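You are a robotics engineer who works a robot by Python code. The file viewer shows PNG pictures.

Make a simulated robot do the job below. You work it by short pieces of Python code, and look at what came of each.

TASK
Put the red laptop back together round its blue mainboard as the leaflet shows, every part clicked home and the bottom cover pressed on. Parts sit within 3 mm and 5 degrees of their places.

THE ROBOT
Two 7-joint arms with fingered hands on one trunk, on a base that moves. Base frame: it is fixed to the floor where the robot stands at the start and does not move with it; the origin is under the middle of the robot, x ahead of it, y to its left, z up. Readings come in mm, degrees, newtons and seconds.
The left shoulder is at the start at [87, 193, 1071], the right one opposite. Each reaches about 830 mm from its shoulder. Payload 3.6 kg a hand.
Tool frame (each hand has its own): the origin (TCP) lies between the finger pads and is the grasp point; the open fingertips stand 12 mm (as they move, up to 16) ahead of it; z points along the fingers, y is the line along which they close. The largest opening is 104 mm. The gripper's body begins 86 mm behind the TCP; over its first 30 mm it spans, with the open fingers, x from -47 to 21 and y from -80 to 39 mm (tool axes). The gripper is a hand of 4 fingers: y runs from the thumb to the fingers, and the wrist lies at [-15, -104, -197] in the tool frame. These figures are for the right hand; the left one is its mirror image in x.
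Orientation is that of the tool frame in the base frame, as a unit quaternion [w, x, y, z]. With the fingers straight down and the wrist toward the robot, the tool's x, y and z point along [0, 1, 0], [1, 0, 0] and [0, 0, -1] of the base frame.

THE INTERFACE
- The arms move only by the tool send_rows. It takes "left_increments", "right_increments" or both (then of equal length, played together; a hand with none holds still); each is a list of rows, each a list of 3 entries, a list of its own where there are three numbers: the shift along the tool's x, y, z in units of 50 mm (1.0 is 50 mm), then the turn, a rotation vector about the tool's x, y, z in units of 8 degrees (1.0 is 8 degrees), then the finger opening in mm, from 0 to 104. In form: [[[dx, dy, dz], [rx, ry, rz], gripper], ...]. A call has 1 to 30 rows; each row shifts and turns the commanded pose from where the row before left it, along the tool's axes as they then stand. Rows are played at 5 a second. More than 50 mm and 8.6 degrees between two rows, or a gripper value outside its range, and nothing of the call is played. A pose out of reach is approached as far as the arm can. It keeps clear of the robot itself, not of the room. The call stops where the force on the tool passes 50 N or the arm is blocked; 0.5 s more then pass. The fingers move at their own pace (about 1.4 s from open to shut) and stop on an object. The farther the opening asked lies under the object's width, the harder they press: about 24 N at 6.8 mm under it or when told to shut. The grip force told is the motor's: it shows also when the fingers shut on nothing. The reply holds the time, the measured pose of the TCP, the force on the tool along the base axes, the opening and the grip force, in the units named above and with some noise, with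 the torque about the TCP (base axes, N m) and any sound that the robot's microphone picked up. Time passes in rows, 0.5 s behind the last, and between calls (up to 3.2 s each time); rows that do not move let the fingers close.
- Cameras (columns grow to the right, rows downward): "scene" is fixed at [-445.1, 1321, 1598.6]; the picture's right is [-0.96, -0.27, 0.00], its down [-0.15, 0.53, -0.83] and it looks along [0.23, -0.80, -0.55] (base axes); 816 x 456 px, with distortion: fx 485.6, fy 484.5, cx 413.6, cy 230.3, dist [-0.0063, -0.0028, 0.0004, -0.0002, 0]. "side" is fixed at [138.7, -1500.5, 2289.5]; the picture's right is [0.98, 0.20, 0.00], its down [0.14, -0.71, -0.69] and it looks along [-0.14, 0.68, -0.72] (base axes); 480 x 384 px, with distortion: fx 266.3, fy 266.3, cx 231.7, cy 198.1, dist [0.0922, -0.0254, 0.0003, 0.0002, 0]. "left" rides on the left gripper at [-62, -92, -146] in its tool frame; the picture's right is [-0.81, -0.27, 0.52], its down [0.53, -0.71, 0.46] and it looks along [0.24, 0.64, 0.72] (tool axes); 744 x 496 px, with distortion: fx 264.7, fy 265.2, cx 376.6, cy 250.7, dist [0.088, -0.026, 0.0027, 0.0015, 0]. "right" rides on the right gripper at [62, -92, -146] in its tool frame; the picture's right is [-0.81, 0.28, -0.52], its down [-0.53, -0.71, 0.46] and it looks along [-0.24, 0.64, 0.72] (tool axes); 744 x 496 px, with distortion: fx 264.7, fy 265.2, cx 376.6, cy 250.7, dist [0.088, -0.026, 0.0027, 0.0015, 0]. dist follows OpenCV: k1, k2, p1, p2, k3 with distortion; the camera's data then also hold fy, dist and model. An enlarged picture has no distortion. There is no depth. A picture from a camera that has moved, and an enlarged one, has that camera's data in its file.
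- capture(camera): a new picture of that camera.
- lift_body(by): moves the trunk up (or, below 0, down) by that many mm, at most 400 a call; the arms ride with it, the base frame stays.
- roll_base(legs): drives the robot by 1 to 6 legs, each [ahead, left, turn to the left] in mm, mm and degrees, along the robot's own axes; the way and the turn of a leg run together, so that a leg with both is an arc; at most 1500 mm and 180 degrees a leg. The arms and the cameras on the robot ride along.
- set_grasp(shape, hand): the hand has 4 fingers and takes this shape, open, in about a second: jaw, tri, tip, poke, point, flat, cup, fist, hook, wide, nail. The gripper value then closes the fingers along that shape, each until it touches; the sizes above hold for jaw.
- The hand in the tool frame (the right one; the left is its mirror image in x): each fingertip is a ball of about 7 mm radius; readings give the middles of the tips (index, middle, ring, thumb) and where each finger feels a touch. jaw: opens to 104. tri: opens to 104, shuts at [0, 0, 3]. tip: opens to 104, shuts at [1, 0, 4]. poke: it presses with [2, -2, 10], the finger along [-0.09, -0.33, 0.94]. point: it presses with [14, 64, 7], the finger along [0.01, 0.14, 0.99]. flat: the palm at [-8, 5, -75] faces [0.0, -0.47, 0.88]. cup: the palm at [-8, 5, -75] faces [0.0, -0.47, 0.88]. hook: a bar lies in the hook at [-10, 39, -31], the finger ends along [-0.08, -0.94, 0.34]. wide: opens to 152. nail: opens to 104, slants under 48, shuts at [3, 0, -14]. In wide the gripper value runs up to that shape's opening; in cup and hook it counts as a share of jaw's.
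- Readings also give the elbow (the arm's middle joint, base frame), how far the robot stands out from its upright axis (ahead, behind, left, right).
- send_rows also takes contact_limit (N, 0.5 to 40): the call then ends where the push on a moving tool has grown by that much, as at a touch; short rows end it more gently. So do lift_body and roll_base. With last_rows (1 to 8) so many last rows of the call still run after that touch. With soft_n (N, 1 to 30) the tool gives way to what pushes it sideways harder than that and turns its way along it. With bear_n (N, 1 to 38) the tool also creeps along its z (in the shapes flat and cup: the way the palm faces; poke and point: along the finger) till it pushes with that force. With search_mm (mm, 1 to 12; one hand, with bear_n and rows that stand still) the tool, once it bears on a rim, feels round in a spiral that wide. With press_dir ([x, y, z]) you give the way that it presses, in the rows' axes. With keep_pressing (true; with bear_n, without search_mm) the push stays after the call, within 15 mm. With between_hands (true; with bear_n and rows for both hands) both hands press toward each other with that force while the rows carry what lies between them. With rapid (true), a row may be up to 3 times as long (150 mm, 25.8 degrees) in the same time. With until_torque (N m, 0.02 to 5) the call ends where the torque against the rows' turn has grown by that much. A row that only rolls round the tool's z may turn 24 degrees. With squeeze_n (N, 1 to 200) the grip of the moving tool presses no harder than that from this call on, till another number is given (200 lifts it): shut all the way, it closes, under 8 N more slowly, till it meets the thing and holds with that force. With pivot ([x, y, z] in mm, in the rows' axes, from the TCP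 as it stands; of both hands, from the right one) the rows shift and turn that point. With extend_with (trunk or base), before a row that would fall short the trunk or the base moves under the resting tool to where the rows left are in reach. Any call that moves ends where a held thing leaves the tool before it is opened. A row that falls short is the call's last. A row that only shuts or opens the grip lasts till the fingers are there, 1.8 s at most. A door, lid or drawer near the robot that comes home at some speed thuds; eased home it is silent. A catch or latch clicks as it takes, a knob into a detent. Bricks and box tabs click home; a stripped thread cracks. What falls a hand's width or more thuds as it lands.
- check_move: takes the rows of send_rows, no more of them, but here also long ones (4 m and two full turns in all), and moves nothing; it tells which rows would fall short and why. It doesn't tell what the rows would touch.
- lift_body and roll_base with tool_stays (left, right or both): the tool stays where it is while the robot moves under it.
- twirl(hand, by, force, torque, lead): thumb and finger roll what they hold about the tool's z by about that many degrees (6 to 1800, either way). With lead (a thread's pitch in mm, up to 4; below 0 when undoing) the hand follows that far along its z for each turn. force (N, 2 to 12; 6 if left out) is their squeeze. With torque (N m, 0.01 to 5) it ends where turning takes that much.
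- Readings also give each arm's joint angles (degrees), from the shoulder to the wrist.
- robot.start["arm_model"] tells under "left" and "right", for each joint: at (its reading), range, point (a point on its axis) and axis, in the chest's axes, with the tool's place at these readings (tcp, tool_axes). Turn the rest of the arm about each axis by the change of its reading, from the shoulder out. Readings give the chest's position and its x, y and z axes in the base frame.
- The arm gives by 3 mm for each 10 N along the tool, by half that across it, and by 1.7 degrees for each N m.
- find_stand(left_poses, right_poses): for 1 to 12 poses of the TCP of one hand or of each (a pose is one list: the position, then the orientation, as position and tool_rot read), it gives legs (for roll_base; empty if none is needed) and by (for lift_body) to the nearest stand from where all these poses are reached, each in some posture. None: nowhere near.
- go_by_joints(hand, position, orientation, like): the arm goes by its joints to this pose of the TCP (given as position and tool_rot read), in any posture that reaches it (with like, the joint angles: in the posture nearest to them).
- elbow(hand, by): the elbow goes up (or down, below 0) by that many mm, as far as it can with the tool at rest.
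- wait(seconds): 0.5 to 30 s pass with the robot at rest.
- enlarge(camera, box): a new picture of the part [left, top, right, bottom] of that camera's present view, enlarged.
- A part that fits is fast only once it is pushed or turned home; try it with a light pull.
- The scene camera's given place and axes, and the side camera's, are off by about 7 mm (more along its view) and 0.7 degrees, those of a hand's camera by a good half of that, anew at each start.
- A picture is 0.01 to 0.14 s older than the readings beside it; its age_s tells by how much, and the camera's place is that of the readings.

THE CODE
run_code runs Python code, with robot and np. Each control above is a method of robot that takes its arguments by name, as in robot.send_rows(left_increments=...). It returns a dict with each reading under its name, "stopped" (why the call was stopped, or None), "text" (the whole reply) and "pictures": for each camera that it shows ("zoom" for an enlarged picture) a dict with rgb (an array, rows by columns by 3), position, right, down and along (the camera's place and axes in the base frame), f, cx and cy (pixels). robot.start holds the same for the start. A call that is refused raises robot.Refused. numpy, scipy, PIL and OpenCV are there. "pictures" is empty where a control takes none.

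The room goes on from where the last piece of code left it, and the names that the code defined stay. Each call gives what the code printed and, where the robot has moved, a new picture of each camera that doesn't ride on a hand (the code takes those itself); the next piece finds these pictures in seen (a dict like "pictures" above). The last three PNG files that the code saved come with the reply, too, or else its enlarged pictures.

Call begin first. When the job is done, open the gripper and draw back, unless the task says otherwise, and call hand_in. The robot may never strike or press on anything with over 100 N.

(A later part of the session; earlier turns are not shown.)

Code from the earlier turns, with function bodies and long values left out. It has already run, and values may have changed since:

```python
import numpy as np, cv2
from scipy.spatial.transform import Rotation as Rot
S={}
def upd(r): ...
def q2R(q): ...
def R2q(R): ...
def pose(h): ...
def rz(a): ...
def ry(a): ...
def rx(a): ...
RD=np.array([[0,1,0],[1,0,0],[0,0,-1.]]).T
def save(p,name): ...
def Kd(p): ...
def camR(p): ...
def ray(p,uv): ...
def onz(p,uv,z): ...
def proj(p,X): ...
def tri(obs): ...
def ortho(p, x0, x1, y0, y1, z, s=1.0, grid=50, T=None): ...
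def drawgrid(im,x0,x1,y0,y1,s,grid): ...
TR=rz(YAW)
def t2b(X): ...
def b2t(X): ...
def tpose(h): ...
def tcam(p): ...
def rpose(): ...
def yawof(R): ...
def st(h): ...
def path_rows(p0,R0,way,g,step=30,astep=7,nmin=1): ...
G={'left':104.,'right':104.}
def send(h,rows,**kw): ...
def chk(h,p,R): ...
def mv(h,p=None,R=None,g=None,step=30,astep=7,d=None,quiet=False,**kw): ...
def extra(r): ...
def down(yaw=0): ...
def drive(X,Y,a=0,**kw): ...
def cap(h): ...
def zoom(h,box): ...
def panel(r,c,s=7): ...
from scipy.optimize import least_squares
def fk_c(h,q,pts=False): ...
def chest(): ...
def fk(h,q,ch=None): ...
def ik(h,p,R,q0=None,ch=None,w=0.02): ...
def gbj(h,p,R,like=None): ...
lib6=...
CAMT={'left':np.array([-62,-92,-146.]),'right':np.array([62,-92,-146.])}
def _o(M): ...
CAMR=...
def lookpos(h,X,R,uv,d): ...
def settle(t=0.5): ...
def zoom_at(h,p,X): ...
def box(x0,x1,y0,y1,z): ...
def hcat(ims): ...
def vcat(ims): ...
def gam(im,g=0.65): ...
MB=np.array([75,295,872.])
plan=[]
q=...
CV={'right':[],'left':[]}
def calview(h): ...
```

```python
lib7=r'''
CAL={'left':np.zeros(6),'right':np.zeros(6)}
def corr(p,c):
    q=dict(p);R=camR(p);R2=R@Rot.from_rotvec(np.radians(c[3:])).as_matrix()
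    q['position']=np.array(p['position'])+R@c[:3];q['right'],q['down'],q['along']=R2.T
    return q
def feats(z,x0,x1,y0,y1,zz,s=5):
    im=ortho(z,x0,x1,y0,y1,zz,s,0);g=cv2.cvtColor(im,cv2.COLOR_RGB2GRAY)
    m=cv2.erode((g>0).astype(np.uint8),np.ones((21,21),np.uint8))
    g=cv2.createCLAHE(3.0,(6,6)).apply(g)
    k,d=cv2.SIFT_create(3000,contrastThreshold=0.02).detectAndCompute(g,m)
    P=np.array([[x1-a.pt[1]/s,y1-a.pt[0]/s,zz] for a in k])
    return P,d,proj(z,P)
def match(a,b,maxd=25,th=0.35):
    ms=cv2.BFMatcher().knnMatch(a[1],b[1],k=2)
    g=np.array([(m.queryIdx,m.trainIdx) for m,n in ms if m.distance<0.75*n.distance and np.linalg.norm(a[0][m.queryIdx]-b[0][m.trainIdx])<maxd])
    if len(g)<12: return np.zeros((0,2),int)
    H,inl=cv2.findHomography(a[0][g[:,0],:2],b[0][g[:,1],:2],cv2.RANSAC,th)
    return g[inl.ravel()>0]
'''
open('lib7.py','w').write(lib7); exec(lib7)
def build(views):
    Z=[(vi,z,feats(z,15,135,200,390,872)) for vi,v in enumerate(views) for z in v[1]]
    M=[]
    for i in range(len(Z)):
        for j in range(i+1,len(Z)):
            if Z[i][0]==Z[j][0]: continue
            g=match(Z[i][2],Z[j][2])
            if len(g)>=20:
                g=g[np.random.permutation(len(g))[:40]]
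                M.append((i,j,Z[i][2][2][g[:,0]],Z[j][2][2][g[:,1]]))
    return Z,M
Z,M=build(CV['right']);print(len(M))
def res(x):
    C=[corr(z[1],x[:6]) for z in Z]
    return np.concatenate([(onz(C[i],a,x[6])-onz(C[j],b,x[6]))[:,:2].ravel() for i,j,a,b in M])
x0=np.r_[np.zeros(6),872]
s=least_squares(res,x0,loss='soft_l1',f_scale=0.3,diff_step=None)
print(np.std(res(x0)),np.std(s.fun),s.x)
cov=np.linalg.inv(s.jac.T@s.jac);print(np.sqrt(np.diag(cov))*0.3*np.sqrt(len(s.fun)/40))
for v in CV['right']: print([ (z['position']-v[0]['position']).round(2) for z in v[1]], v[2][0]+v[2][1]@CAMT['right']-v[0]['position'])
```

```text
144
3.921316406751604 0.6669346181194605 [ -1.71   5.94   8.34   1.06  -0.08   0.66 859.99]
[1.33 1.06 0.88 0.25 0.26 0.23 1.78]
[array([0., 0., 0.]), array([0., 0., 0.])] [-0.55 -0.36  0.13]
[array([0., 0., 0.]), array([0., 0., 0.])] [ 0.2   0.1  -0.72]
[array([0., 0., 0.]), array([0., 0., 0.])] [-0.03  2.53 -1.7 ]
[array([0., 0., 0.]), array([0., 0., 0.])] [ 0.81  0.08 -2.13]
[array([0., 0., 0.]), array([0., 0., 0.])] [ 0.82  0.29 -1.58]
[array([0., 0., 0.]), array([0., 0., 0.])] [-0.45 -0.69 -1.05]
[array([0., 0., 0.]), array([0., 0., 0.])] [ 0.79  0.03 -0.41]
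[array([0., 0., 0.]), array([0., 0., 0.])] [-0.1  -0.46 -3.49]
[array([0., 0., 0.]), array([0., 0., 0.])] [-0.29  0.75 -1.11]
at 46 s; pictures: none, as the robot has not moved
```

```python
def camtool(h,f):
    R=camR(f)@CAMR[h].T; return f['position']-R@CAMT[h],R
mv('right',[120,210,1000],down(0))
for i in range(8):
    settle(0.5); p,R=tpose('right'); f=cap('right'); pc,Rc=camtool('right',f)
    print(S['time'],p,pc,np.degrees(Rot.from_matrix(down(0).T@R).as_rotvec()),np.degrees(Rot.from_matrix(down(0).T@Rc).as_rotvec()),chest()[0],f['age_s'],rpose())
```

```text
right p [ 121.03  209.75 1000.1 ] yaw 0.3 z [-0.01  0.   -1.  ] open 103.8 gf 0.1 F [ 0.14 -0.02 -0.2 ] M [-0.01  0.01 -0.01] J [60.4, 84.7, -56.8, 109.7, 63.5, -47.5, 32.8] stop None
   err 1.1 mm 0.5 deg right joints allow a turn about the tool's z of: [150.0, -180.0]
48.0 [ 121.25  209.79 1000.  ] [ 121.04  208.72 1000.57] [ 0.11  0.33 -0.16] [ 0.18  0.32 -0.3 ] [-319.33  603.15 1282.2 ] 0.037 [-331.96  601.59   -0.45]
48.5 [121.17 209.73 999.9 ] [ 120.97  208.64 1000.59] [ 0.11  0.33 -0.16] [ 0.17  0.32 -0.28] [-319.39  603.23 1282.2 ] 0.013 [-331.96  601.59   -0.45]
49.0 [ 121.17  209.73 1000.  ] [ 120.98  208.63 1000.59] [ 0.11  0.33 -0.16] [ 0.16  0.32 -0.28] [-319.39  603.23 1282.2 ] 0.022 [-331.96  601.59   -0.45]
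49.5 [ 121.17  209.73 1000.  ] [ 120.99  208.63 1000.6 ] [ 0.11  0.33 -0.16] [ 0.16  0.32 -0.28] [-319.39  603.23 1282.2 ] 0.031 [-331.96  601.59   -0.45]
50.0 [ 121.17  209.73 1000.  ] [ 120.98  208.65 1000.59] [ 0.11  0.33 -0.16] [ 0.16  0.33 -0.28] [-319.39  603.23 1282.2 ] 0.041 [-331.96  601.59   -0.45]
50.5 [ 121.17  209.73 1000.  ] [ 120.98  208.65 1000.59] [ 0.11  0.33 -0.16] [ 0.16  0.33 -0.28] [-319.39  603.23 1282.2 ] 0.017 [-331.96  601.59   -0.45]
51.0 [ 121.17  209.73 1000.  ] [ 120.98  208.65 1000.59] [ 0.11  0.33 -0.16] [ 0.16  0.33 -0.28] [-319.39  603.23 1282.2 ] 0.026 [-331.96  601.59   -0.45]
51.5 [ 121.17  209.73 1000.  ] [ 120.98  208.64 1000.59] [ 0.11  0.33 -0.16] [ 0.16  0.33 -0.28] [-319.39  603.23 1282.2 ] 0.036 [-331.96  601.59   -0.45]
at 52 s; pictures: scene, side
```

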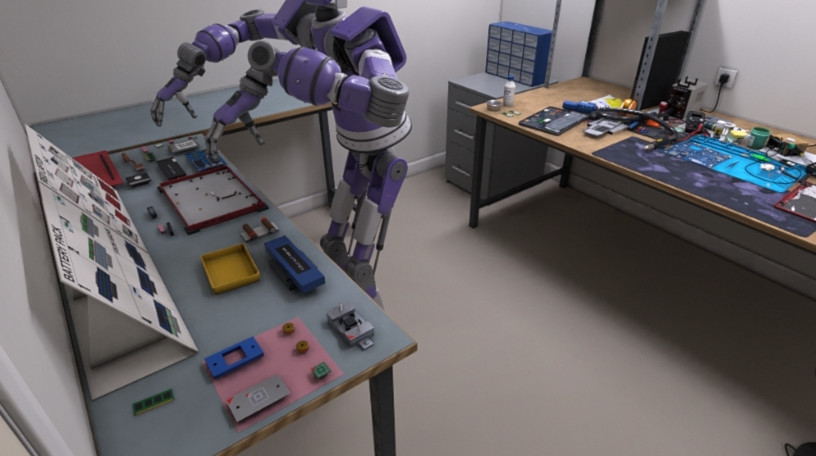

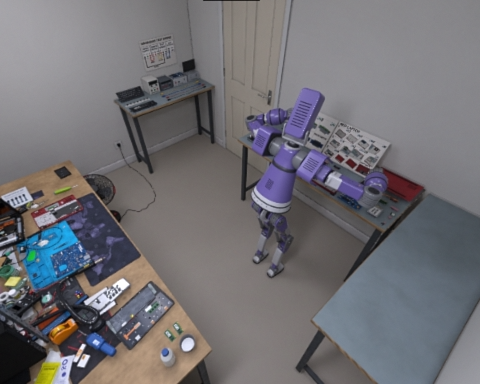

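```python
for v in CV['right']:
    p,R=v[2];pc,Rc=camtool('right',v[0])
    print(p,'d',pc-p,'dtool',R.T@(pc-p),'rot',np.degrees(Rot.from_matrix(R.T@Rc).as_rotvec()),'camt',R.T@(v[0]['position']-p))
# alternative: camera pose from tool readings
def viatool(h,f,tp):
    q=dict(f);p,R=tp;q['position']=p+R@CAMT[h];q['right'],q['down'],q['along']=(R@CAMR[h]).T;return q
Zt=[viatool('right',z[1],CV['right'][z[0]][2]) for z in Z]
def res2(x):
    C=[corr(z,x[:6]) for z in Zt]
    return np.concatenate([(onz(C[i],a,x[6])-onz(C[j],b,x[6]))[:,:2].ravel() for i,j,a,b in M])
s2=least_squares(res2,x0,loss='soft_l1',f_scale=0.3)
print(np.std(res2(x0)),np.std(s2.fun),s2.x)
```

```text
[120.41 204.62 991.7 ] d [ 0.51  0.26 -0.11] dtool [0.26 0.51 0.11] rot [ 0.03 -0.06 -0.03] camt [  62.36  -91.45 -145.88]
[157.41 243.19 991.9 ] d [-0.28 -0.12  0.67] dtool [ 0.04 -0.3  -0.67] rot [0.02 0.03 0.03] camt [  62.01  -92.22 -146.72]
[159.09 280.14 996.8 ] d [-0.04 -2.18  1.78] dtool [-1.08 -1.89 -1.79] rot [-0.05 -0.   -0.15] camt [  60.69  -94.16 -147.71]
[158.29 345.62 991.9 ] d [-1.19  0.31  2.22] dtool [ 1.2   0.31 -2.21] rot [-0.09  0.06 -0.14] camt [  62.82  -92.08 -148.13]
[ 126.05  210.42 1069.6 ] d [-0.99 -0.41  1.48] dtool [-0.42 -1.08 -1.42] rot [ 0.08 -0.    0.01] camt [  61.61  -92.87 -147.53]
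[122.1 232.8 949.1] d [0.57 1.12 1.14] dtool [ 1.13  0.91 -0.88] rot [-0.04  0.06 -0.15] camt [  62.75  -91.34 -146.88]
[ 69.67 179.49 997.  ] d [-0.22  0.21  0.49] dtool [ 0.21 -0.34 -0.42] rot [-0.17  0.03 -0.1 ] camt [  61.97  -92.87 -146.19]
[ 70.05 196.99 987.6 ] d [0.4  0.08 3.85] dtool [ 0.26  0.32 -3.85] rot [-0.15 -0.11 -0.07] camt [  62.44  -92.13 -149.49]
[ 121.9   235.03 1005.1 ] d [ 0.43 -0.32  1.03] dtool [-0.32  0.68 -0.89] rot [-0.   0.1 -0.1] camt [  61.25  -91.43 -146.99]
4.282181890946581 0.5270814417979531 [ -2.13   0.76   8.97   0.47  -0.26  -0.06 858.99]
at 52 s; pictures: none, as the robot has not moved
```

```python
nv=len(CV['right'])
def res3(x,base):
    C=[corr(base[k],x[1+6*Z[k][0]:7+6*Z[k][0]]) for k in range(len(Z))]
    r=[(onz(C[i],a,x[0])-onz(C[j],b,x[0]))[:,:2].ravel() for i,j,a,b in M]
    D=x[1:].reshape(-1,6); r.append(((D-D.mean(0))*[0.1,0.1,0.1,1,1,1]).ravel())
    return np.concatenate(r)
for base,sx in (([z[1] for z in Z],s.x),(Zt,s2.x)):
    x=np.r_[sx[6],np.tile(sx[:6],nv)]
    s3=least_squares(res3,x,args=(base,),loss='soft_l1',f_scale=0.3,max_nfev=30)
    D=s3.x[1:].reshape(-1,6)
    print(np.std(s3.fun),s3.x[0],D.mean(0));
    for k in range(nv):
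        Rc=camR(CV['right'][k][0]); print(Rc@(D[k,:3]-D.mean(0)[:3]),Rc@(D[k,3:]-D.mean(0)[3:]))
```

```text
0.0667733543275545 1060.6090293755512 [-39.18 -23.13  66.56   0.17   0.04  -0.19]
[-13.66  -0.95   6.69] [-0.    0.01 -0.01]
[-9.69 -6.22  4.8 ] [-0.    0.01  0.01]
[ 6.93  5.92 -0.04] [ 0.02 -0.02  0.02]
[ 1.43 -8.85  3.07] [-0.02  0.01 -0.03]
[ 15.12  -2.84 -42.27] [-0.    0.    0.04]
[ 3.54 10.99 24.5 ] [-0.   -0.   -0.01]
[12.26 22.74 -6.25] [ 0.01 -0.01  0.01]
[-14.66  -0.05   6.33] [0.   0.02 0.  ]
[  3.04 -27.66   4.66] [-0.   -0.01 -0.02]
0.06665475917054772 1058.0576287203714 [-40.53 -22.36  67.29   0.25  -0.01  -0.24]
[-13.1   -0.76   5.16] [-0.01  0.02 -0.04]
[-9.66 -6.12  4.16] [ 0.    0.02 -0.09]
[7.07 4.02 0.34] [ 0.02 -0.03  0.08]
[ 0.5  -8.01  3.94] [-0.01  0.01  0.02]
[ 14.27  -2.77 -42.14] [ 0.    0.01 -0.06]
[ 4.2  11.58 24.18] [ 0.   -0.01  0.04]
[12.16 22.78 -7.22] [ 0.01 -0.03  0.03]
[-14.73  -0.06   8.53] [-0.03  0.01  0.01]
[  3.01 -28.33   4.49] [ 0.02 -0.    0.  ]
at 52 s; pictures: none, as the robot has not moved
```

```python
def pair(Ci,a,Cj,b,z):
    A=onz(Ci,a,z);B=onz(Cj,b,z)
    d=(Ci['position'][2]-z+Cj['position'][2]-z)/2
    return ((A-B)[:,:2]*260/d).ravel()
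def res3(x,base):
    C=[corr(base[k],x[1+6*Z[k][0]:7+6*Z[k][0]]) for k in range(len(Z))]
    r=[pair(C[i],a,C[j],b,x[0]) for i,j,a,b in M]
    D=x[1:].reshape(-1,6); r.append(((D-D.mean(0))*[0.1,0.1,0.1,1,1,1]).ravel());r.append(D.mean(0)*[0.03,0.03,0.03,.2,.2,.2])
    return np.concatenate(r)
for base,sx in (([z[1] for z in Z],s.x),(Zt,s2.x)):
    x=np.r_[sx[6],np.tile(sx[:6],nv)]
    s3=least_squares(res3,x,args=(base,),max_nfev=30)
    D=s3.x[1:].reshape(-1,6)
    print(np.std(s3.fun),s3.x[0],D.mean(0));
    for k in range(nv):
        Rc=camR(CV['right'][k][0]); print(Rc@(D[k,:3]-D.mean(0)[:3]),Rc@(D[k,3:]-D.mean(0)[3:]))
```

```text
0.08721167192466736 860.6267557178608 [-1.26 -0.9   6.23  0.13  0.07 -0.13]
[ 0.23 -0.04  0.67] [-0.03 -0.01 -0.01]
[ 0.46 -0.2  -0.56] [ 0.01 -0.    0.01]
[-0.53  1.22 -0.38] [ 0.04 -0.06  0.02]
[ 0.44 -0.66 -0.6 ] [-0.06  0.1  -0.03]
[0.67 0.36 0.38] [ 0.03 -0.01  0.05]
[-1.12  0.21  0.07] [-0.07 -0.01 -0.02]
[-0.87 -0.4   0.99] [-0.   -0.01  0.01]
[ 0.35 -0.45 -0.45] [0.04 0.06 0.01]
[ 0.06 -0.16  0.3 ] [ 0.01 -0.02 -0.02]
0.08726942573900406 858.8962912881476 [-2.36 -0.55  6.78  0.22  0.04 -0.17]
[ 0.78  0.36 -0.77] [-0.09  0.05 -0.06]
[ 0.48 -0.04 -1.14] [-0.01  0.05 -0.1 ]
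[-0.16 -0.69  0.02] [ 0.03 -0.08  0.09]
[-0.14  0.13  0.24] [-0.01  0.14  0.04]
[-0.01  0.46  0.6 ] [-0.01  0.06 -0.07]
[-0.36  0.92 -0.29] [-0.02 -0.01  0.05]
[-1.23 -0.3  -0.04] [ 0.03 -0.12  0.02]
[ 0.21 -0.08  1.76] [-0.11  0.04 -0.  ]
[ 0.16 -0.9   0.15] [0.09 0.02 0.03]
at 52 s; pictures: none, as the robot has not moved
```

```python
CAL['right']=np.array([-1.5,-0.8,6.4,0.15,0.06,-0.14])
mv('right',[150,480,1000],down(30))
for i in range(8):
    f=cap('right'); pc0,_=camtool('right',f)
    settle(0.5); p,R=tpose('right'); f=cap('right'); pc,Rc=camtool('right',f)
    print(S['time'],pc0,p,pc,R.T@(pc-p),np.degrees(Rot.from_matrix(R.T@Rc).as_rotvec()),chest()[0],f['age_s'],rpose())
save(gam(f),'r.png')
```

```text
right p [ 150.44  479.35 1000.9 ] yaw 29.9 z [-0. -0. -1.] open 103.8 gf 0.1 F [-0.36 -0.02  0.3 ] M [-0.02 -0.01  0.01] J [73.8, 50.5, -65.6, 113.9, 53.6, -64.6, 31.1] stop None
   err 1.2 mm 0.1 deg right joints allow a turn about the tool's z of: [140.0, -190.0]
54.5 [ 150.09  479.74 1000.9 ] [ 150.42  479.21 1001.  ] [ 150.06  479.72 1001.  ] [ 0.63 -0.06 -0.  ] [0.02 0.06 0.06] [-319.75  603.21 1282.7 ] 0.028 [-332.02  601.67   -0.45]
55.0 [ 150.06  479.72 1001.  ] [ 150.34  479.15 1000.9 ] [ 150.01  479.56 1000.88] [ 0.52 -0.09  0.02] [-0.08  0.07  0.07] [-319.75  603.21 1282.7 ] 0.038 [-331.96  601.59   -0.45]
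55.5 [ 150.01  479.56 1000.88] [ 150.41  479.07 1000.9 ] [ 150.01  479.54 1000.89] [ 0.6  -0.1   0.02] [-0.08  0.07  0.07] [-319.75  603.21 1282.7 ] 0.014 [-331.96  601.59   -0.45]
56.0 [ 150.01  479.54 1000.89] [ 150.41  479.07 1001.  ] [ 150.02  479.55 1000.89] [ 0.61 -0.09  0.11] [-0.09  0.07  0.07] [-319.75  603.21 1282.7 ] 0.023 [-331.96  601.59   -0.45]
56.5 [ 150.02  479.55 1000.89] [ 150.48  479.13 1001.  ] [ 150.02  479.55 1000.89] [ 0.6  -0.19  0.11] [-0.09  0.07  0.07] [-319.75  603.21 1282.7 ] 0.033 [-331.96  601.59   -0.45]
57.0 [ 150.02  479.55 1000.89] [ 150.34  479.15 1000.9 ] [ 150.01  479.56 1000.88] [ 0.52 -0.08  0.02] [-0.08  0.07  0.06] [-319.75  603.21 1282.7 ] 0.042 [-331.96  601.59   -0.45]
57.5 [ 150.01  479.56 1000.88] [ 150.41  479.07 1001.  ] [ 150.02  479.55 1000.89] [ 0.61 -0.1   0.11] [-0.08  0.07  0.07] [-319.75  603.21 1282.7 ] 0.018 [-331.96  601.59   -0.45]
58.0 [ 150.02  479.55 1000.89] [ 150.41  479.07 1001.  ] [ 150.02  479.55 1000.89] [ 0.61 -0.1   0.11] [-0.08  0.07  0.07] [-319.75  603.21 1282.7 ] 0.027 [-331.96  601.59   -0.45]
at 58 s; pictures: scene, side, r.png
```

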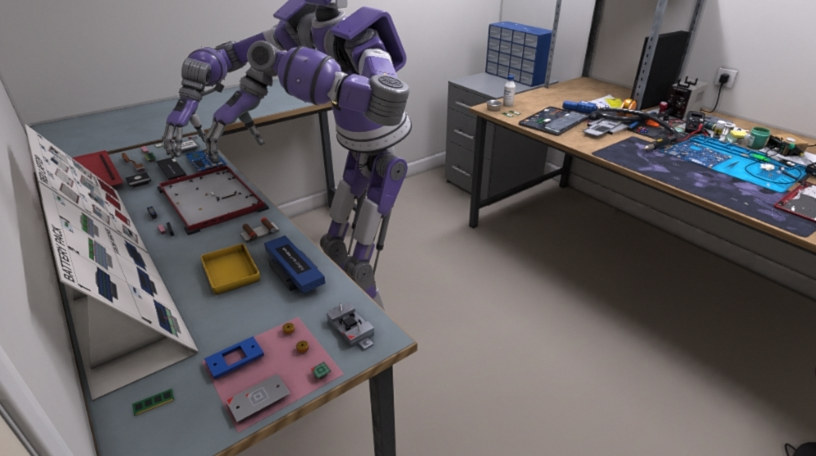

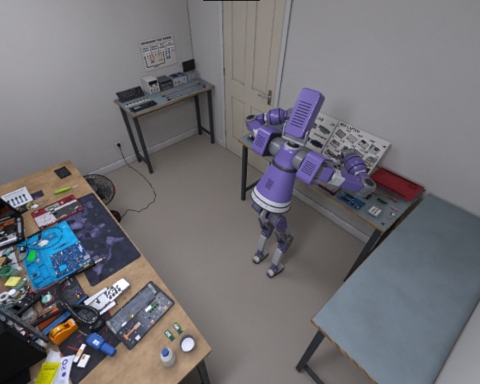

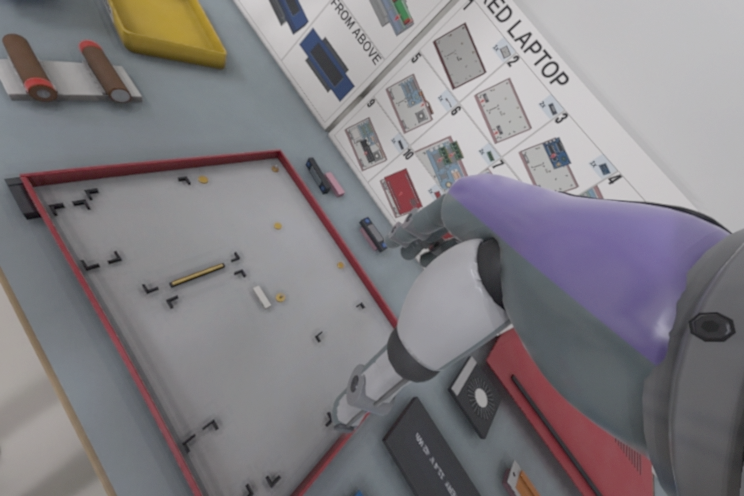

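```python
def intr(p,k):
    q=dict(p);q['f']=p['f']*(1+k/1000);return q
for nm,base in (('cam',[z[1] for z in Z]),('tool',Zt)):
  for usef in (0,1):
    def r4(x):
        C=[intr(corr(b,x[:6]),x[7]*usef) for b in base]
        return np.concatenate([pair(C[i],a,C[j],b,x[6]) for i,j,a,b in M]+[x[:6]*[.3,.3,.3,3,3,3],[x[7]*0.1]])
    s4=least_squares(r4,np.r_[np.zeros(6),862,0]);print(nm,usef,np.std(s4.fun),s4.x)
def capc(h): return corr(cap(h),CAL[h])
def zoomc(h,f,X): return corr(zoom_at(h,f,X),CAL[h])
f=capc('right')
z1=zoomc('right',f,box(20,130,600,730,855));z2=zoomc('right',f,box(20,110,390,520,855));z3=zoomc('right',f,box(50,160,530,630,855))
save(vcat([hcat([gam(z1),gam(z2)]),hcat([gam(z3),gam(zoomc('right',f,box(130,260,540,730,855)))])]),'a.png')
save(gam(ortho(f,0,360,360,760,855,2.5,20)),'b.png')
```

```text
cam 0 0.6321655192492015 [ -1.02   5.49   8.13   0.9   -0.13   0.7  858.43   0.  ]
cam 1 0.624839905751623 [ -0.53   6.06   6.51   1.02  -0.33   0.7  858.73  10.65]
tool 0 0.5019071654093236 [ -1.97   0.44   8.97   0.33  -0.27  -0.04 857.78   0.  ]
tool 1 0.5008073857456647 [ -1.82   0.63   8.4    0.37  -0.33  -0.05 857.9    3.63]
at 58 s; pictures: a.png, b.png
```

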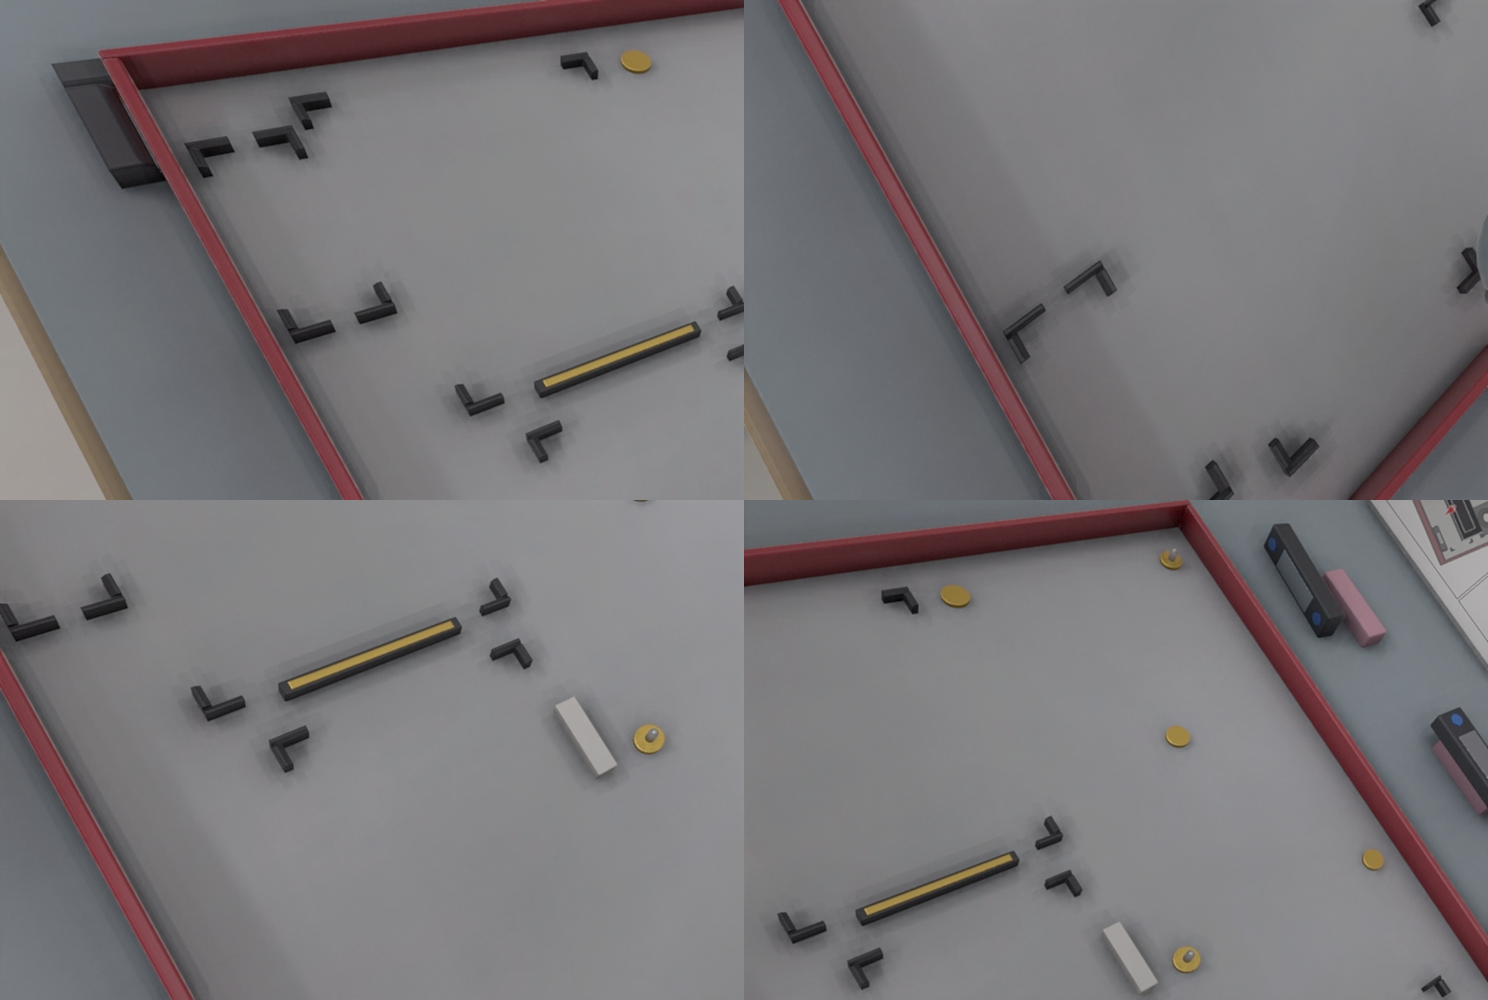

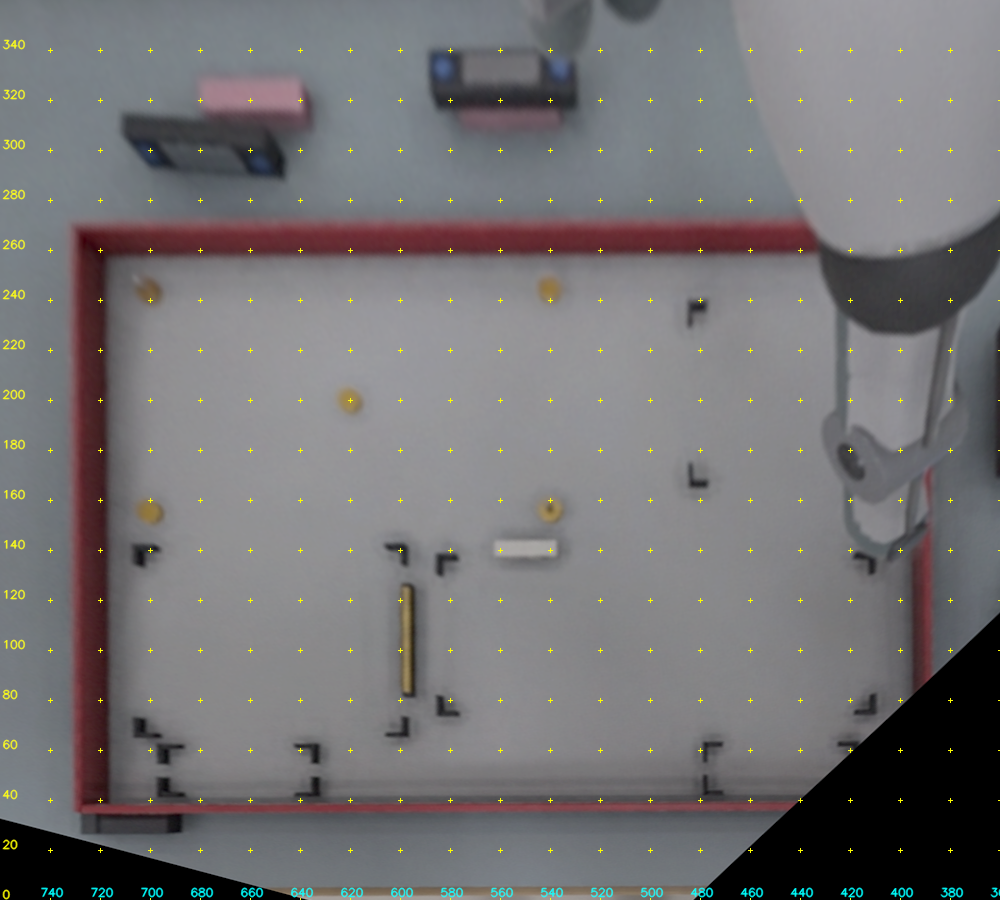

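```python
def grip(h,g,n=1,**kw):
    r=send(h,[[[0,0,0],[0,0,0],float(g)]]*n,**kw); return r
def shape(h,s):
    r=upd(robot.set_grasp(shape=s,hand=h)); G[h]=152. if s=='wide' else 104.; return r
mv('right',[150,480,1050],down(0),quiet=True)
mv('left',[130,760,1000],down(-60),quiet=True)
ims=[]
for sname,gs in (('tip',[104,60,20,0]),('nail',[104,60,48,40,30,20,10,0])):
    shape('right',sname)
    for g in gs:
        grip('right',g); print(sname,g,S['right_opening'],S['right_fingertips'],S['right_finger_force'])
        if (sname,g) in (('tip',60),('tip',20),('nail',40),('nail',20)):
            f=cap('left'); p=tpose('right')[0]
            ims.append(gam(zoom_at('left',f,box(p[0]-50,p[0]+60,p[1]-20,p[1]+20,p[2]-20)+box(p[0]-50,p[0]+60,p[1]-20,p[1]+20,p[2]+80))))
            ims.append(gam(zoom('right',[280,200,500,420])))
save(vcat([hcat(ims[0:2]),hcat(ims[2:4])]),'a.png');save(vcat([hcat(ims[4:6]),hcat(ims[6:8])]),'b.png');save(f,'l.png')
```

```text
tip 104 104.0 [[0.0, 57.0, 2.1], [-8.9, -4.0, -46.8], [-24.8, -6.7, -54.3], [0.6, -59.9, 1.4]] 0.0
tip 60 61.6 [[-0.3, 36.2, 3.7], [-8.9, -4.0, -46.8], [-24.8, -6.7, -54.3], [0.0, -38.6, 3.3]] 0.1
tip 20 17.2 [[0.7, 11.1, 2.7], [-7.8, -4.2, -48.9], [-24.4, -7.6, -56.7], [-0.1, -10.6, 0.8]] 0.1
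tip 0 0.0 [[2.2, 5.8, 3.6], [-7.8, -4.2, -48.9], [-24.4, -7.6, -56.7], [0.1, -4.0, 2.4]] 23.6
nail 104 96.9 [[-0.1, 58.2, 3.1], [-8.1, -3.5, -47.9], [-24.5, -7.0, -56.3], [-0.2, -58.9, 1.3]] 0.1
nail 60 60.3 [[-0.7, 38.0, -5.3], [-7.9, -3.8, -47.2], [-24.5, -7.0, -56.3], [-0.8, -37.2, -6.2]] 0.1
nail 48 49.0 [[1.4, 30.7, -13.2], [-8.5, -4.1, -48.3], [-24.5, -7.0, -56.3], [0.9, -31.6, -13.5]] 0.0
nail 40 41.1 [[1.2, 26.9, -13.8], [-9.0, -4.1, -47.4], [-25.1, -7.4, -55.0], [1.2, -28.1, -15.4]] 0.0
nail 30 31.1 [[2.2, 22.7, -13.3], [-9.0, -4.1, -47.4], [-25.1, -7.4, -55.0], [1.5, -23.9, -14.5]] 0.1
nail 20 20.5 [[3.4, 18.1, -14.3], [-9.0, -4.1, -47.4], [-25.1, -7.4, -55.0], [2.1, -17.5, -14.7]] 0.0
nail 10 10.0 [[2.9, 10.6, -14.4], [-9.0, -4.1, -47.4], [-25.1, -7.4, -55.0], [2.5, -13.5, -14.6]] 0.2
nail 0 0.1 [[3.4, 3.9, -14.2], [-8.1, -4.4, -49.9], [-24.7, -6.8, -56.6], [1.7, -7.4, -14.8]] 24.5
at 76 s; pictures: scene, side, a.png, b.png, l.png
```

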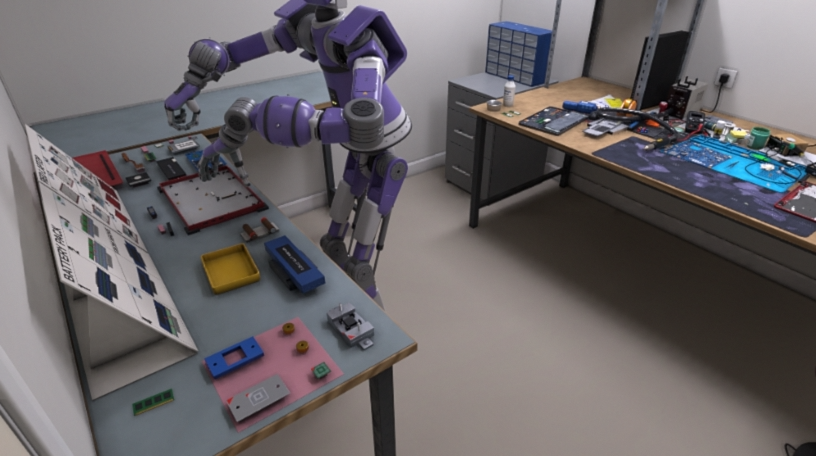

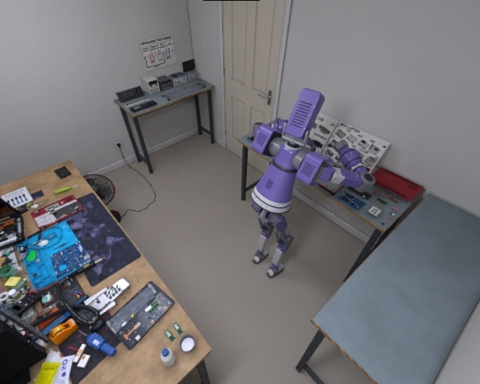

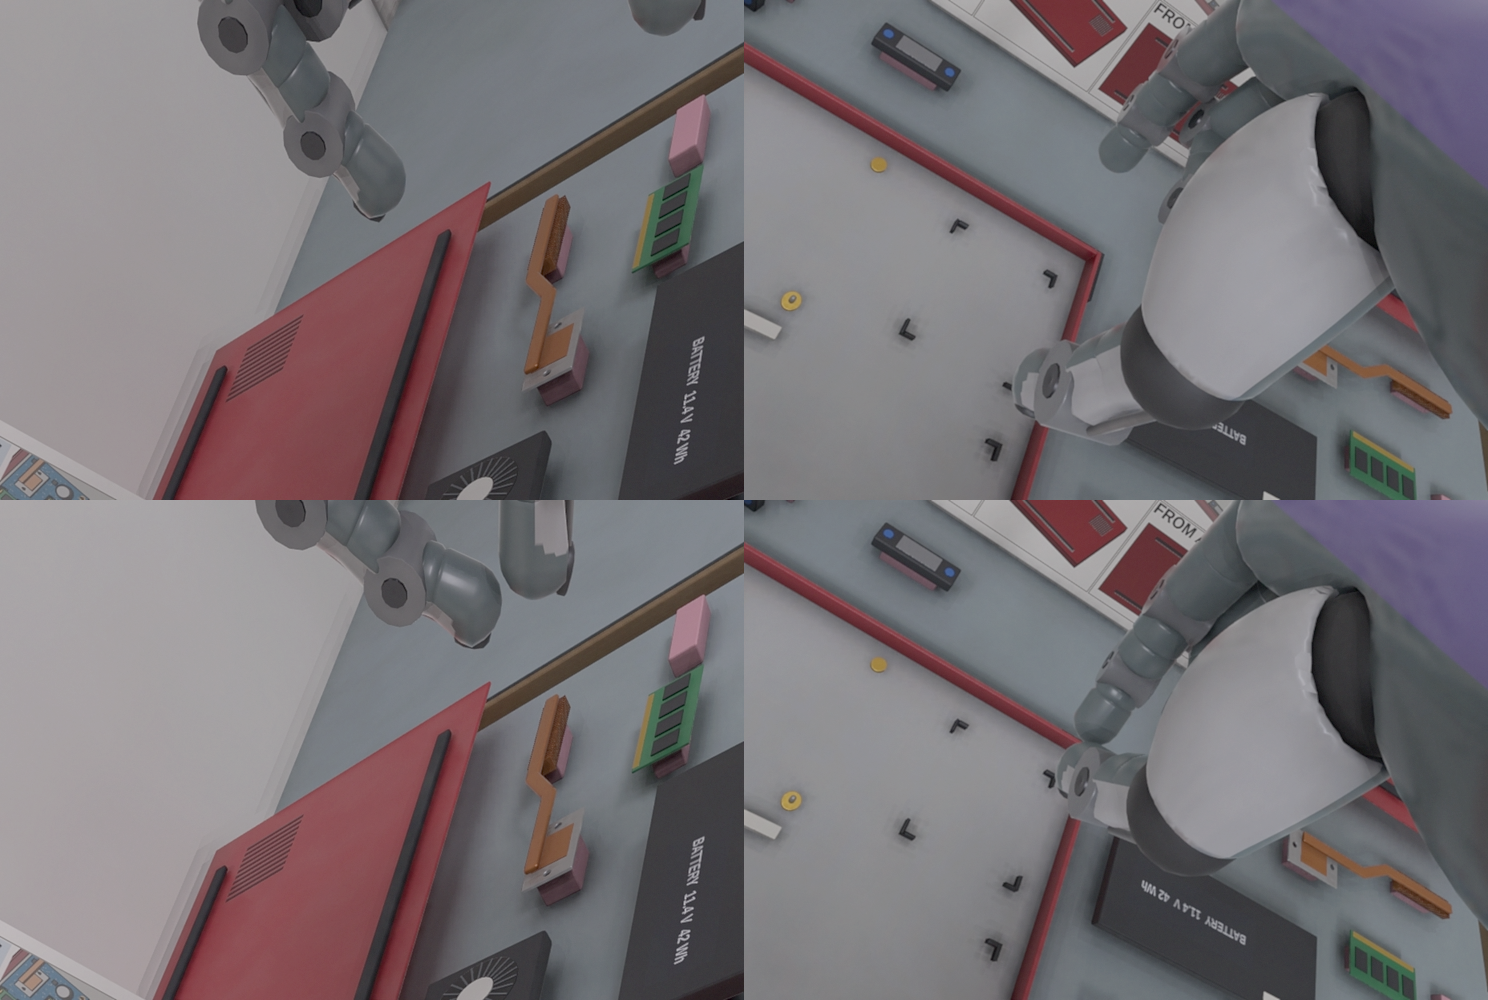

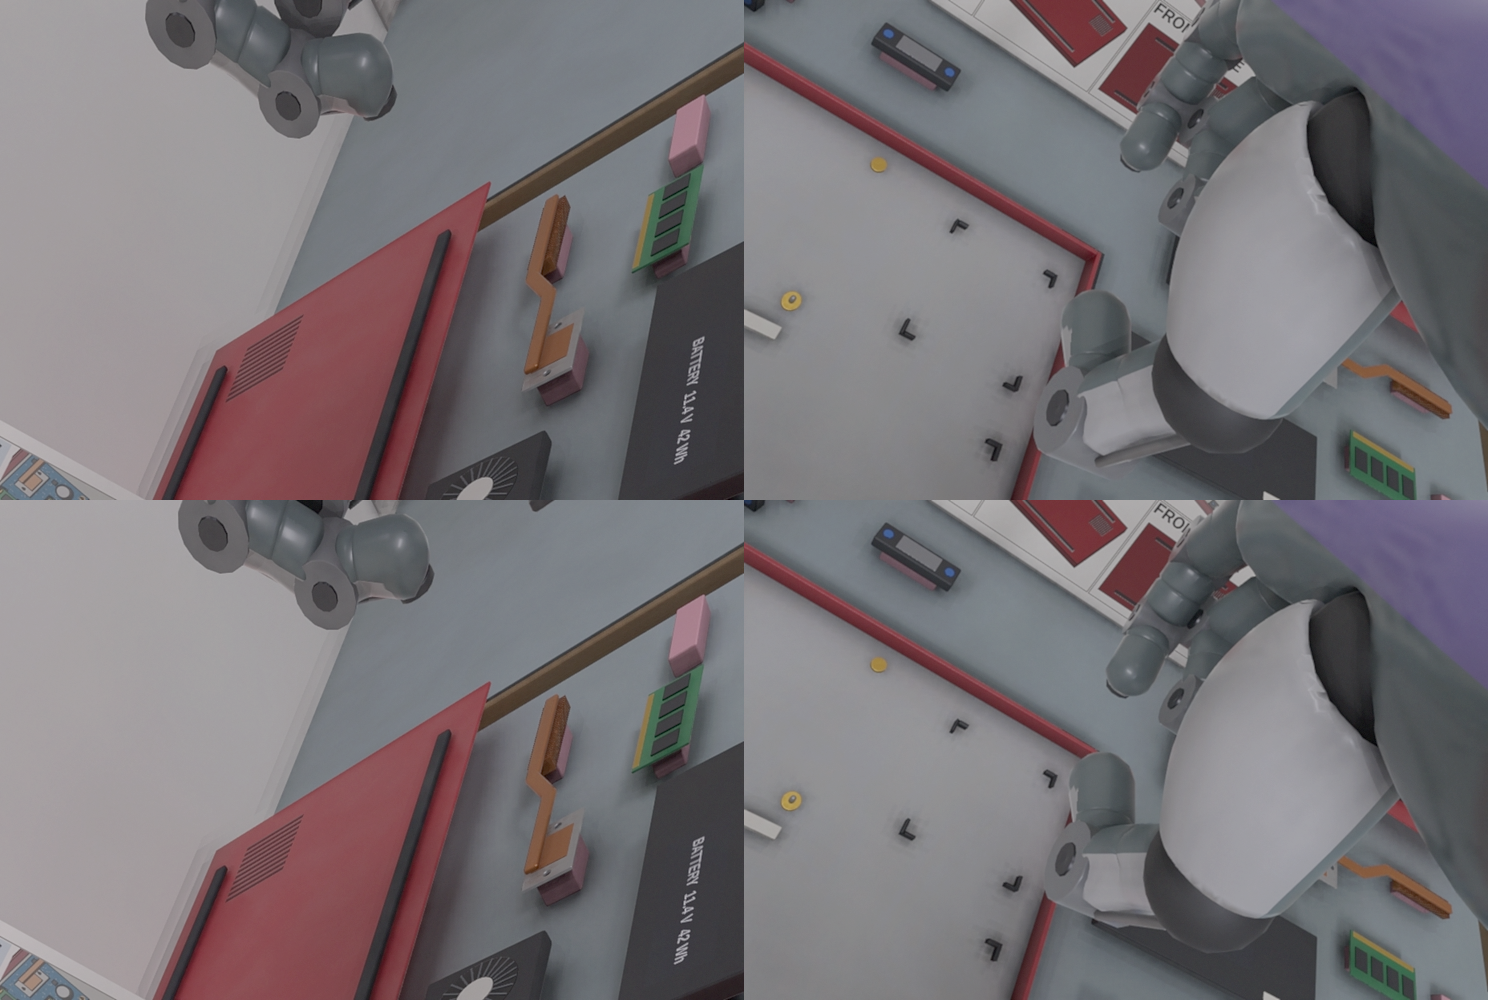

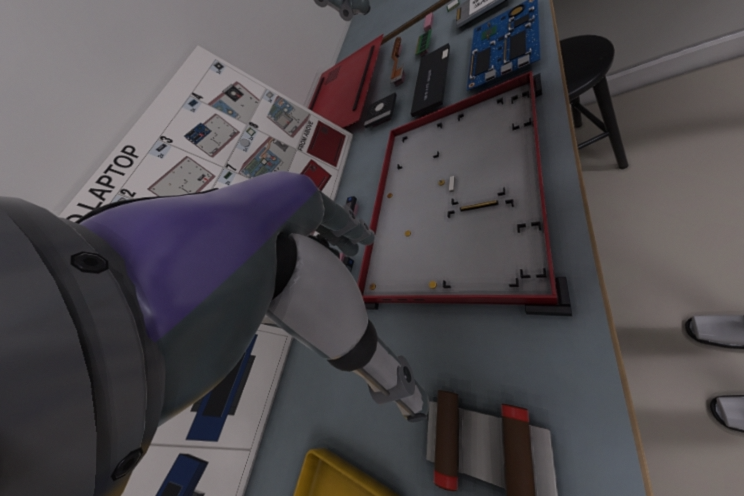

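```python
lib8=r'''
def tipsw(h):
    p,R=tpose(h); return np.array(S[h+'_fingertips'])@R.T+p
def Fw(h,mean=False):
    k=h+'_mean force'
    return np.array(S[k] if mean and k in S else S[h+'_ft_force'])@TR
def touch(h,dist,lim=2.,step=1.,dirw=(0,0,-1),**kw):
    p,R=tpose(h); d=R.T@np.array(dirw,float)
    n=int(np.ceil(dist/step)); st_=dist/n
    while n>0:
        k=min(n,30); n-=k
        r=send(h,[[[float(x) for x in d*st_/50],[0,0,0],G[h]]]*k,contact_limit=lim,**kw)
        if r['stopped']: break
    print('touch',tpose(h)[0],'F',Fw(h),'M',np.array(S[h+'_moment'])@TR,'open',S[h+'_opening'],'|',r['stopped'],'|',extra(r))
    return r
def rel(h,d,g=None,n=1,w=(0,0,0),**kw):
    p,R=tpose(h); dd=R.T@np.array(d,float)/n/50; ww=R.T@np.array(w,float)/n/8
    return send(h,[[[float(x) for x in dd],[float(x) for x in ww],G[h] if g is None else float(g)]]*n,**kw)
def goto(h,p,R,g=None,tol=0.35,it=3,step=25,**kw):
    r=mv(h,p,R,g=g,step=step,quiet=True,**kw)
    for i in range(it):
        p1,R1=tpose(h)
        if r['stopped']: break
        if np.linalg.norm(p1-p)<tol and np.degrees(np.linalg.norm(Rot.from_matrix(R1.T@R).as_rotvec()))<0.3: break
        r=mv(h,p,R,quiet=True,**kw)
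    p1,R1=tpose(h)
    print('goto',h,p1,'err',p1-np.array(p),np.degrees(Rot.from_matrix(R1@R.T).as_rotvec()),'open',S[h+'_opening'],'F',Fw(h),r['stopped'] or '')
    return r
'''
open('lib8.py','w').write(lib8); exec(lib8)
mv('left',[130,850,1050],down(-30),quiet=True)
shape('right','tip');grip('right',0,squeeze_n=10)
goto('right',[200,520,900],down(0))
touch('right',45,2,1.5);settle(1);print(tipsw('right'),Fw('right',1))
rel('right',[0,0,50],n=3)
goto('right',[300,450,900],down(0))
touch('right',55,2,1.5);settle(1);print(tipsw('right'),Fw('right',1))
rel('right',[0,0,60],n=3);st('right')
```

```text
goto right [200.49 520.92 900.3 ] err [0.49 0.92 0.3 ] [-0.22 -0.07  0.16] open 25.1 F [-0.08 -0.56  0.4 ] 
touch [200.01 520.56 870.2 ] F [ 0.84 -0.61 -0.2 ] M [-0.   -0.01 -0.01] open 0.2 | stopped in row 22 (right hand): the force on the tool changed by as much as was asked; the commanded pose now lies on the row's line, as far along as the tool got | right joints allow a turn about the tool's z of: [110.0, -120.0] | stopped in row 22 (right hand): the force on the tool changed by as much as was asked; the commanded pose now lies on the row's line, as far along as the tool got
[[206.25 520.82 866.4 ]
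 [198.22 513.04 928.1 ]
 [196.76 496.05 935.9 ]
 [196.25 519.45 867.5 ]] [-0.01 -0.04  0.62]
right p [299.07 448.77 897.1 ] yaw -0.2 z [-0.  0. -1.] open 0.2 gf 9.8 F [-0.22 -0.04 -0.5 ] M [-0.02 -0.01  0.01] J [74.4, 28.4, -69.4, 68.9, 37.6, -56.2, 45.8] stop None
   err 3.3 mm 0.2 deg right joints allow a turn about the tool's z of: [70.0, -60.0]
goto right [300.69 451.76 899.  ] err [ 0.69  1.76 -1.  ] [ 0.   0.  -0.2] open 0.2 F [-0.32  0.26  0.3 ] 
touch [300.9  449.67 861.5 ] F [ 0.82 -0.25  0.8 ] M [ 0.01 -0.04 -0.02] open 0.2 | stopped in row 27 (right hand): the force on the tool changed by as much as was asked; the commanded pose now lies on the row's line, as far along as the tool got | right joints allow a turn about the tool's z of: [60.0, -50.0] | stopped in row 27 (right hand): the force on the tool changed by as much as was asked; the commanded pose now lies on the row's line, as far along as the tool got
[[307.28 449.9  857.7 ]
 [299.26 442.13 919.4 ]
 [297.8  425.14 927.2 ]
 [296.88 448.24 858.7 ]] [0.06 0.21 0.56]
right p [301.76 450.19 923.6 ] yaw -0.3 z [-0.  0. -1.] open 0.2 gf 10.2 F [-0.82  0.25 -0.3 ] M [0.04 0.   0.  ] J [75.4, 29.0, -67.0, 71.6, 38.0, -59.9, 44.9] stop None
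at 106 s; pictures: scene, side
```

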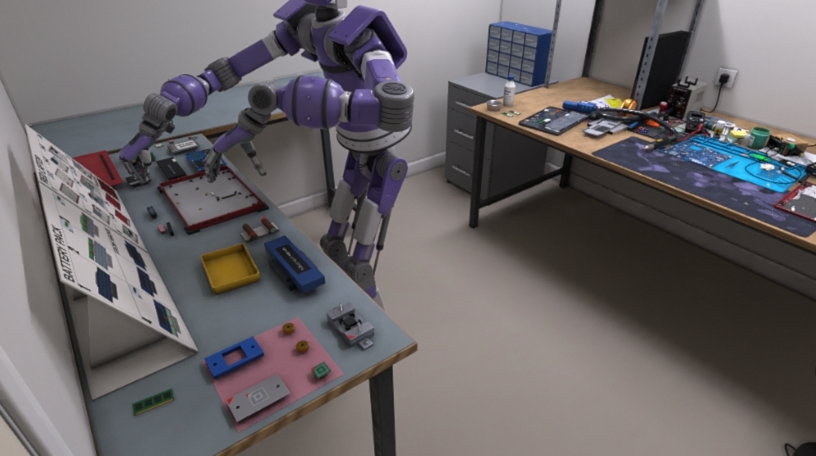

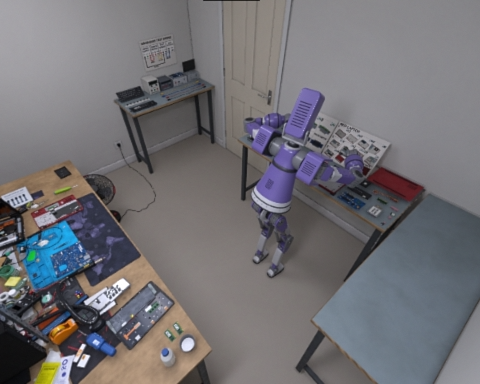

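```python
mv('right',[280,430,1000],down(0),quiet=True)
mv('right',[120,205,990],down(0),quiet=True)
ref=[Z[0],Z[1]]
refc=[corr(z[1],CAL['right']) for z in ref]
def vis_pose(h='right',zb=860.6):
    f=cap(h); obj=[];nrm=[]
    for bx in (box(20,130,210,300,862),box(20,130,290,380,862)):
        z=zoom_at(h,f,bx); ft=feats(z,15,135,200,390,872)
        for k in range(2):
            g=match(ref[k][2],ft)
            if len(g)<10: continue
            obj.append(onz(refc[k],ref[k][2][2][g[:,0]],zb)); uv=ft[2][g[:,1]]
            nrm.append((uv-[z['cx'],z['cy']])/z['f'])
    obj=np.vstack(obj);nrm=np.vstack(nrm);fc=corr(f,CAL[h])
    def r(x):
        c=corr(fc,x);q=(obj-c['position'])@camR(c);return ((q[:,:2]/q[:,2:]-nrm)*260).ravel()
    s=least_squares(r,np.zeros(6),loss='soft_l1',f_scale=0.2);c=corr(fc,s.x)
    Rn=camR(c)@Rot.from_rotvec(np.radians(CAL[h][3:])).as_matrix().T
    pn=c['position']-Rn@CAL[h][:3];Rt=Rn@CAMR[h].T
    return pn-Rt@CAMT[h],Rt,camtool(h,f)[0]
cum=np.array([120,205,990.])
for d in [(0,0,0),(0,0,0),(1,0,0),(1,0,0),(-1,0,0),(0,1,0),(0,1,0),(0,-1,0),(0,0,-1),(0,0,-10),(0,0,10),(10,0,0),(-10,0,0),(0,10,0),(0,-10,0)]:
    rel('right',d);cum+=d;p0=tpose('right')[0];settle(0.5);p=tpose('right')[0]
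    pv,Rv,pc=vis_pose()
    print(d,'read-cmd',p0-cum,p-cum,'cam-cmd',pc-cum,'vis-cmd',pv-cum,'fk',fk('right',S['right_joint angles'])[0]-cum)
```

```text
(0, 0, 0) read-cmd [-0.37 -1.84  2.  ] [-0.07 -1.74  2.1 ] cam-cmd [ 2.06 -1.87  2.83] vis-cmd [ 0.35 -1.01  2.13] fk [ 0.62 -0.97  2.53]
(0, 0, 0) read-cmd [ 0.01 -1.68  2.1 ] [ 0.01 -1.68  2.  ] cam-cmd [ 2.14 -1.81  2.83] vis-cmd [ 0.43 -0.89  2.12] fk [ 0.67 -1.06  2.48]
(1, 0, 0) read-cmd [-0.45 -0.9   1.7 ] [-0.45 -0.9   1.8 ] cam-cmd [ 0.35 -0.77  1.7 ] vis-cmd [ 0.87 -0.71  0.99] fk [ 1.37 -0.04  1.32]
(1, 0, 0) read-cmd [ 0.35 -1.28 -0.3 ] [ 0.45 -1.08 -0.1 ] cam-cmd [-0.44 -2.51  1.68] vis-cmd [ 0.66 -1.4   1.06] fk [ 0.4  -0.76  0.69]
(-1, 0, 0) read-cmd [-0.38 -0.34  2.1 ] [-0.47 -0.54  2.  ] cam-cmd [ 1.39 -1.31  1.99] vis-cmd [ 0.82 -0.71  1.02] fk [ 1.01 -0.32  1.16]
(0, 1, 0) read-cmd [ 0.43 -2.23  1.9 ] [ 0.35 -2.29  1.8 ] cam-cmd [ 0.71 -2.71  2.8 ] vis-cmd [-0.07 -1.19  1.03] fk [ 0.12 -1.07  1.42]
(0, 1, 0) read-cmd [-0.16 -2.29  0.4 ] [ 0.   -2.17  0.5 ] cam-cmd [ 0.13 -2.18  1.91] vis-cmd [ 0.6  -1.32  1.03] fk [ 0.74 -0.96  1.42]
(0, -1, 0) read-cmd [ 0.01 -2.17  1.  ] [-0.05 -2.09  0.8 ] cam-cmd [-0.49 -0.2   0.8 ] vis-cmd [-0.07 -1.13  1.05] fk [ 0.13 -1.06  1.42]
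(0, 0, -1) read-cmd [ 1.05 -1.89  1.1 ] [ 1.01 -1.67  1.1 ] cam-cmd [-0.32 -1.37  2.06] vis-cmd [ 0.84 -1.78  0.91] fk [ 0.86 -1.37  1.12]
(0, 0, -10) read-cmd [ 0.31 -2.07  1.5 ] [ 0.23 -2.13  1.2 ] cam-cmd [ 1.14 -1.8   1.19] vis-cmd [ 0.82 -1.82  1.29] fk [ 1.13 -1.61  1.87]
(0, 0, 10) read-cmd [ 0.75 -1.99  0.5 ] [ 0.95 -1.59  1.6 ] cam-cmd [ 0.46 -2.69  2.87] vis-cmd [ 0.66 -1.62  1.41] fk [ 0.53 -1.61  0.91]
(10, 0, 0) read-cmd [ 0.14 -0.63  2.4 ] [-0.06 -0.53  2.4 ] cam-cmd [ 1.5  -2.72  1.96] vis-cmd [ 0.64 -0.91  1.1 ] fk [ 0.76 -0.07  1.22]
(-10, 0, 0) read-cmd [ 0.41 -1.87  0.6 ] [ 0.51 -2.17  0.4 ] cam-cmd [ 0.38 -1.84  0.8 ] vis-cmd [ 0.59 -1.21  1.2 ] fk [ 0.89 -1.06  1.7 ]
(0, 10, 0) read-cmd [ 0.36 -2.23  1.5 ] [ 0.28 -2.29  1.6 ] cam-cmd [ 0.44 -2.4   2.13] vis-cmd [ 1.08 -1.58  1.11] fk [ 1.4  -0.98  1.36]
(0, -10, 0) read-cmd [ 1.21 -2.76  1.1 ] [ 1.23 -2.62  0.9 ] cam-cmd [ 0.02 -0.57  1.45] vis-cmd [ 0.3  -1.26  1.24] fk [ 0.26 -0.42  0.98]
at 125 s; pictures: scene, side, 267_zoom.png, 271_zoom.png, 272_zoom.png
```

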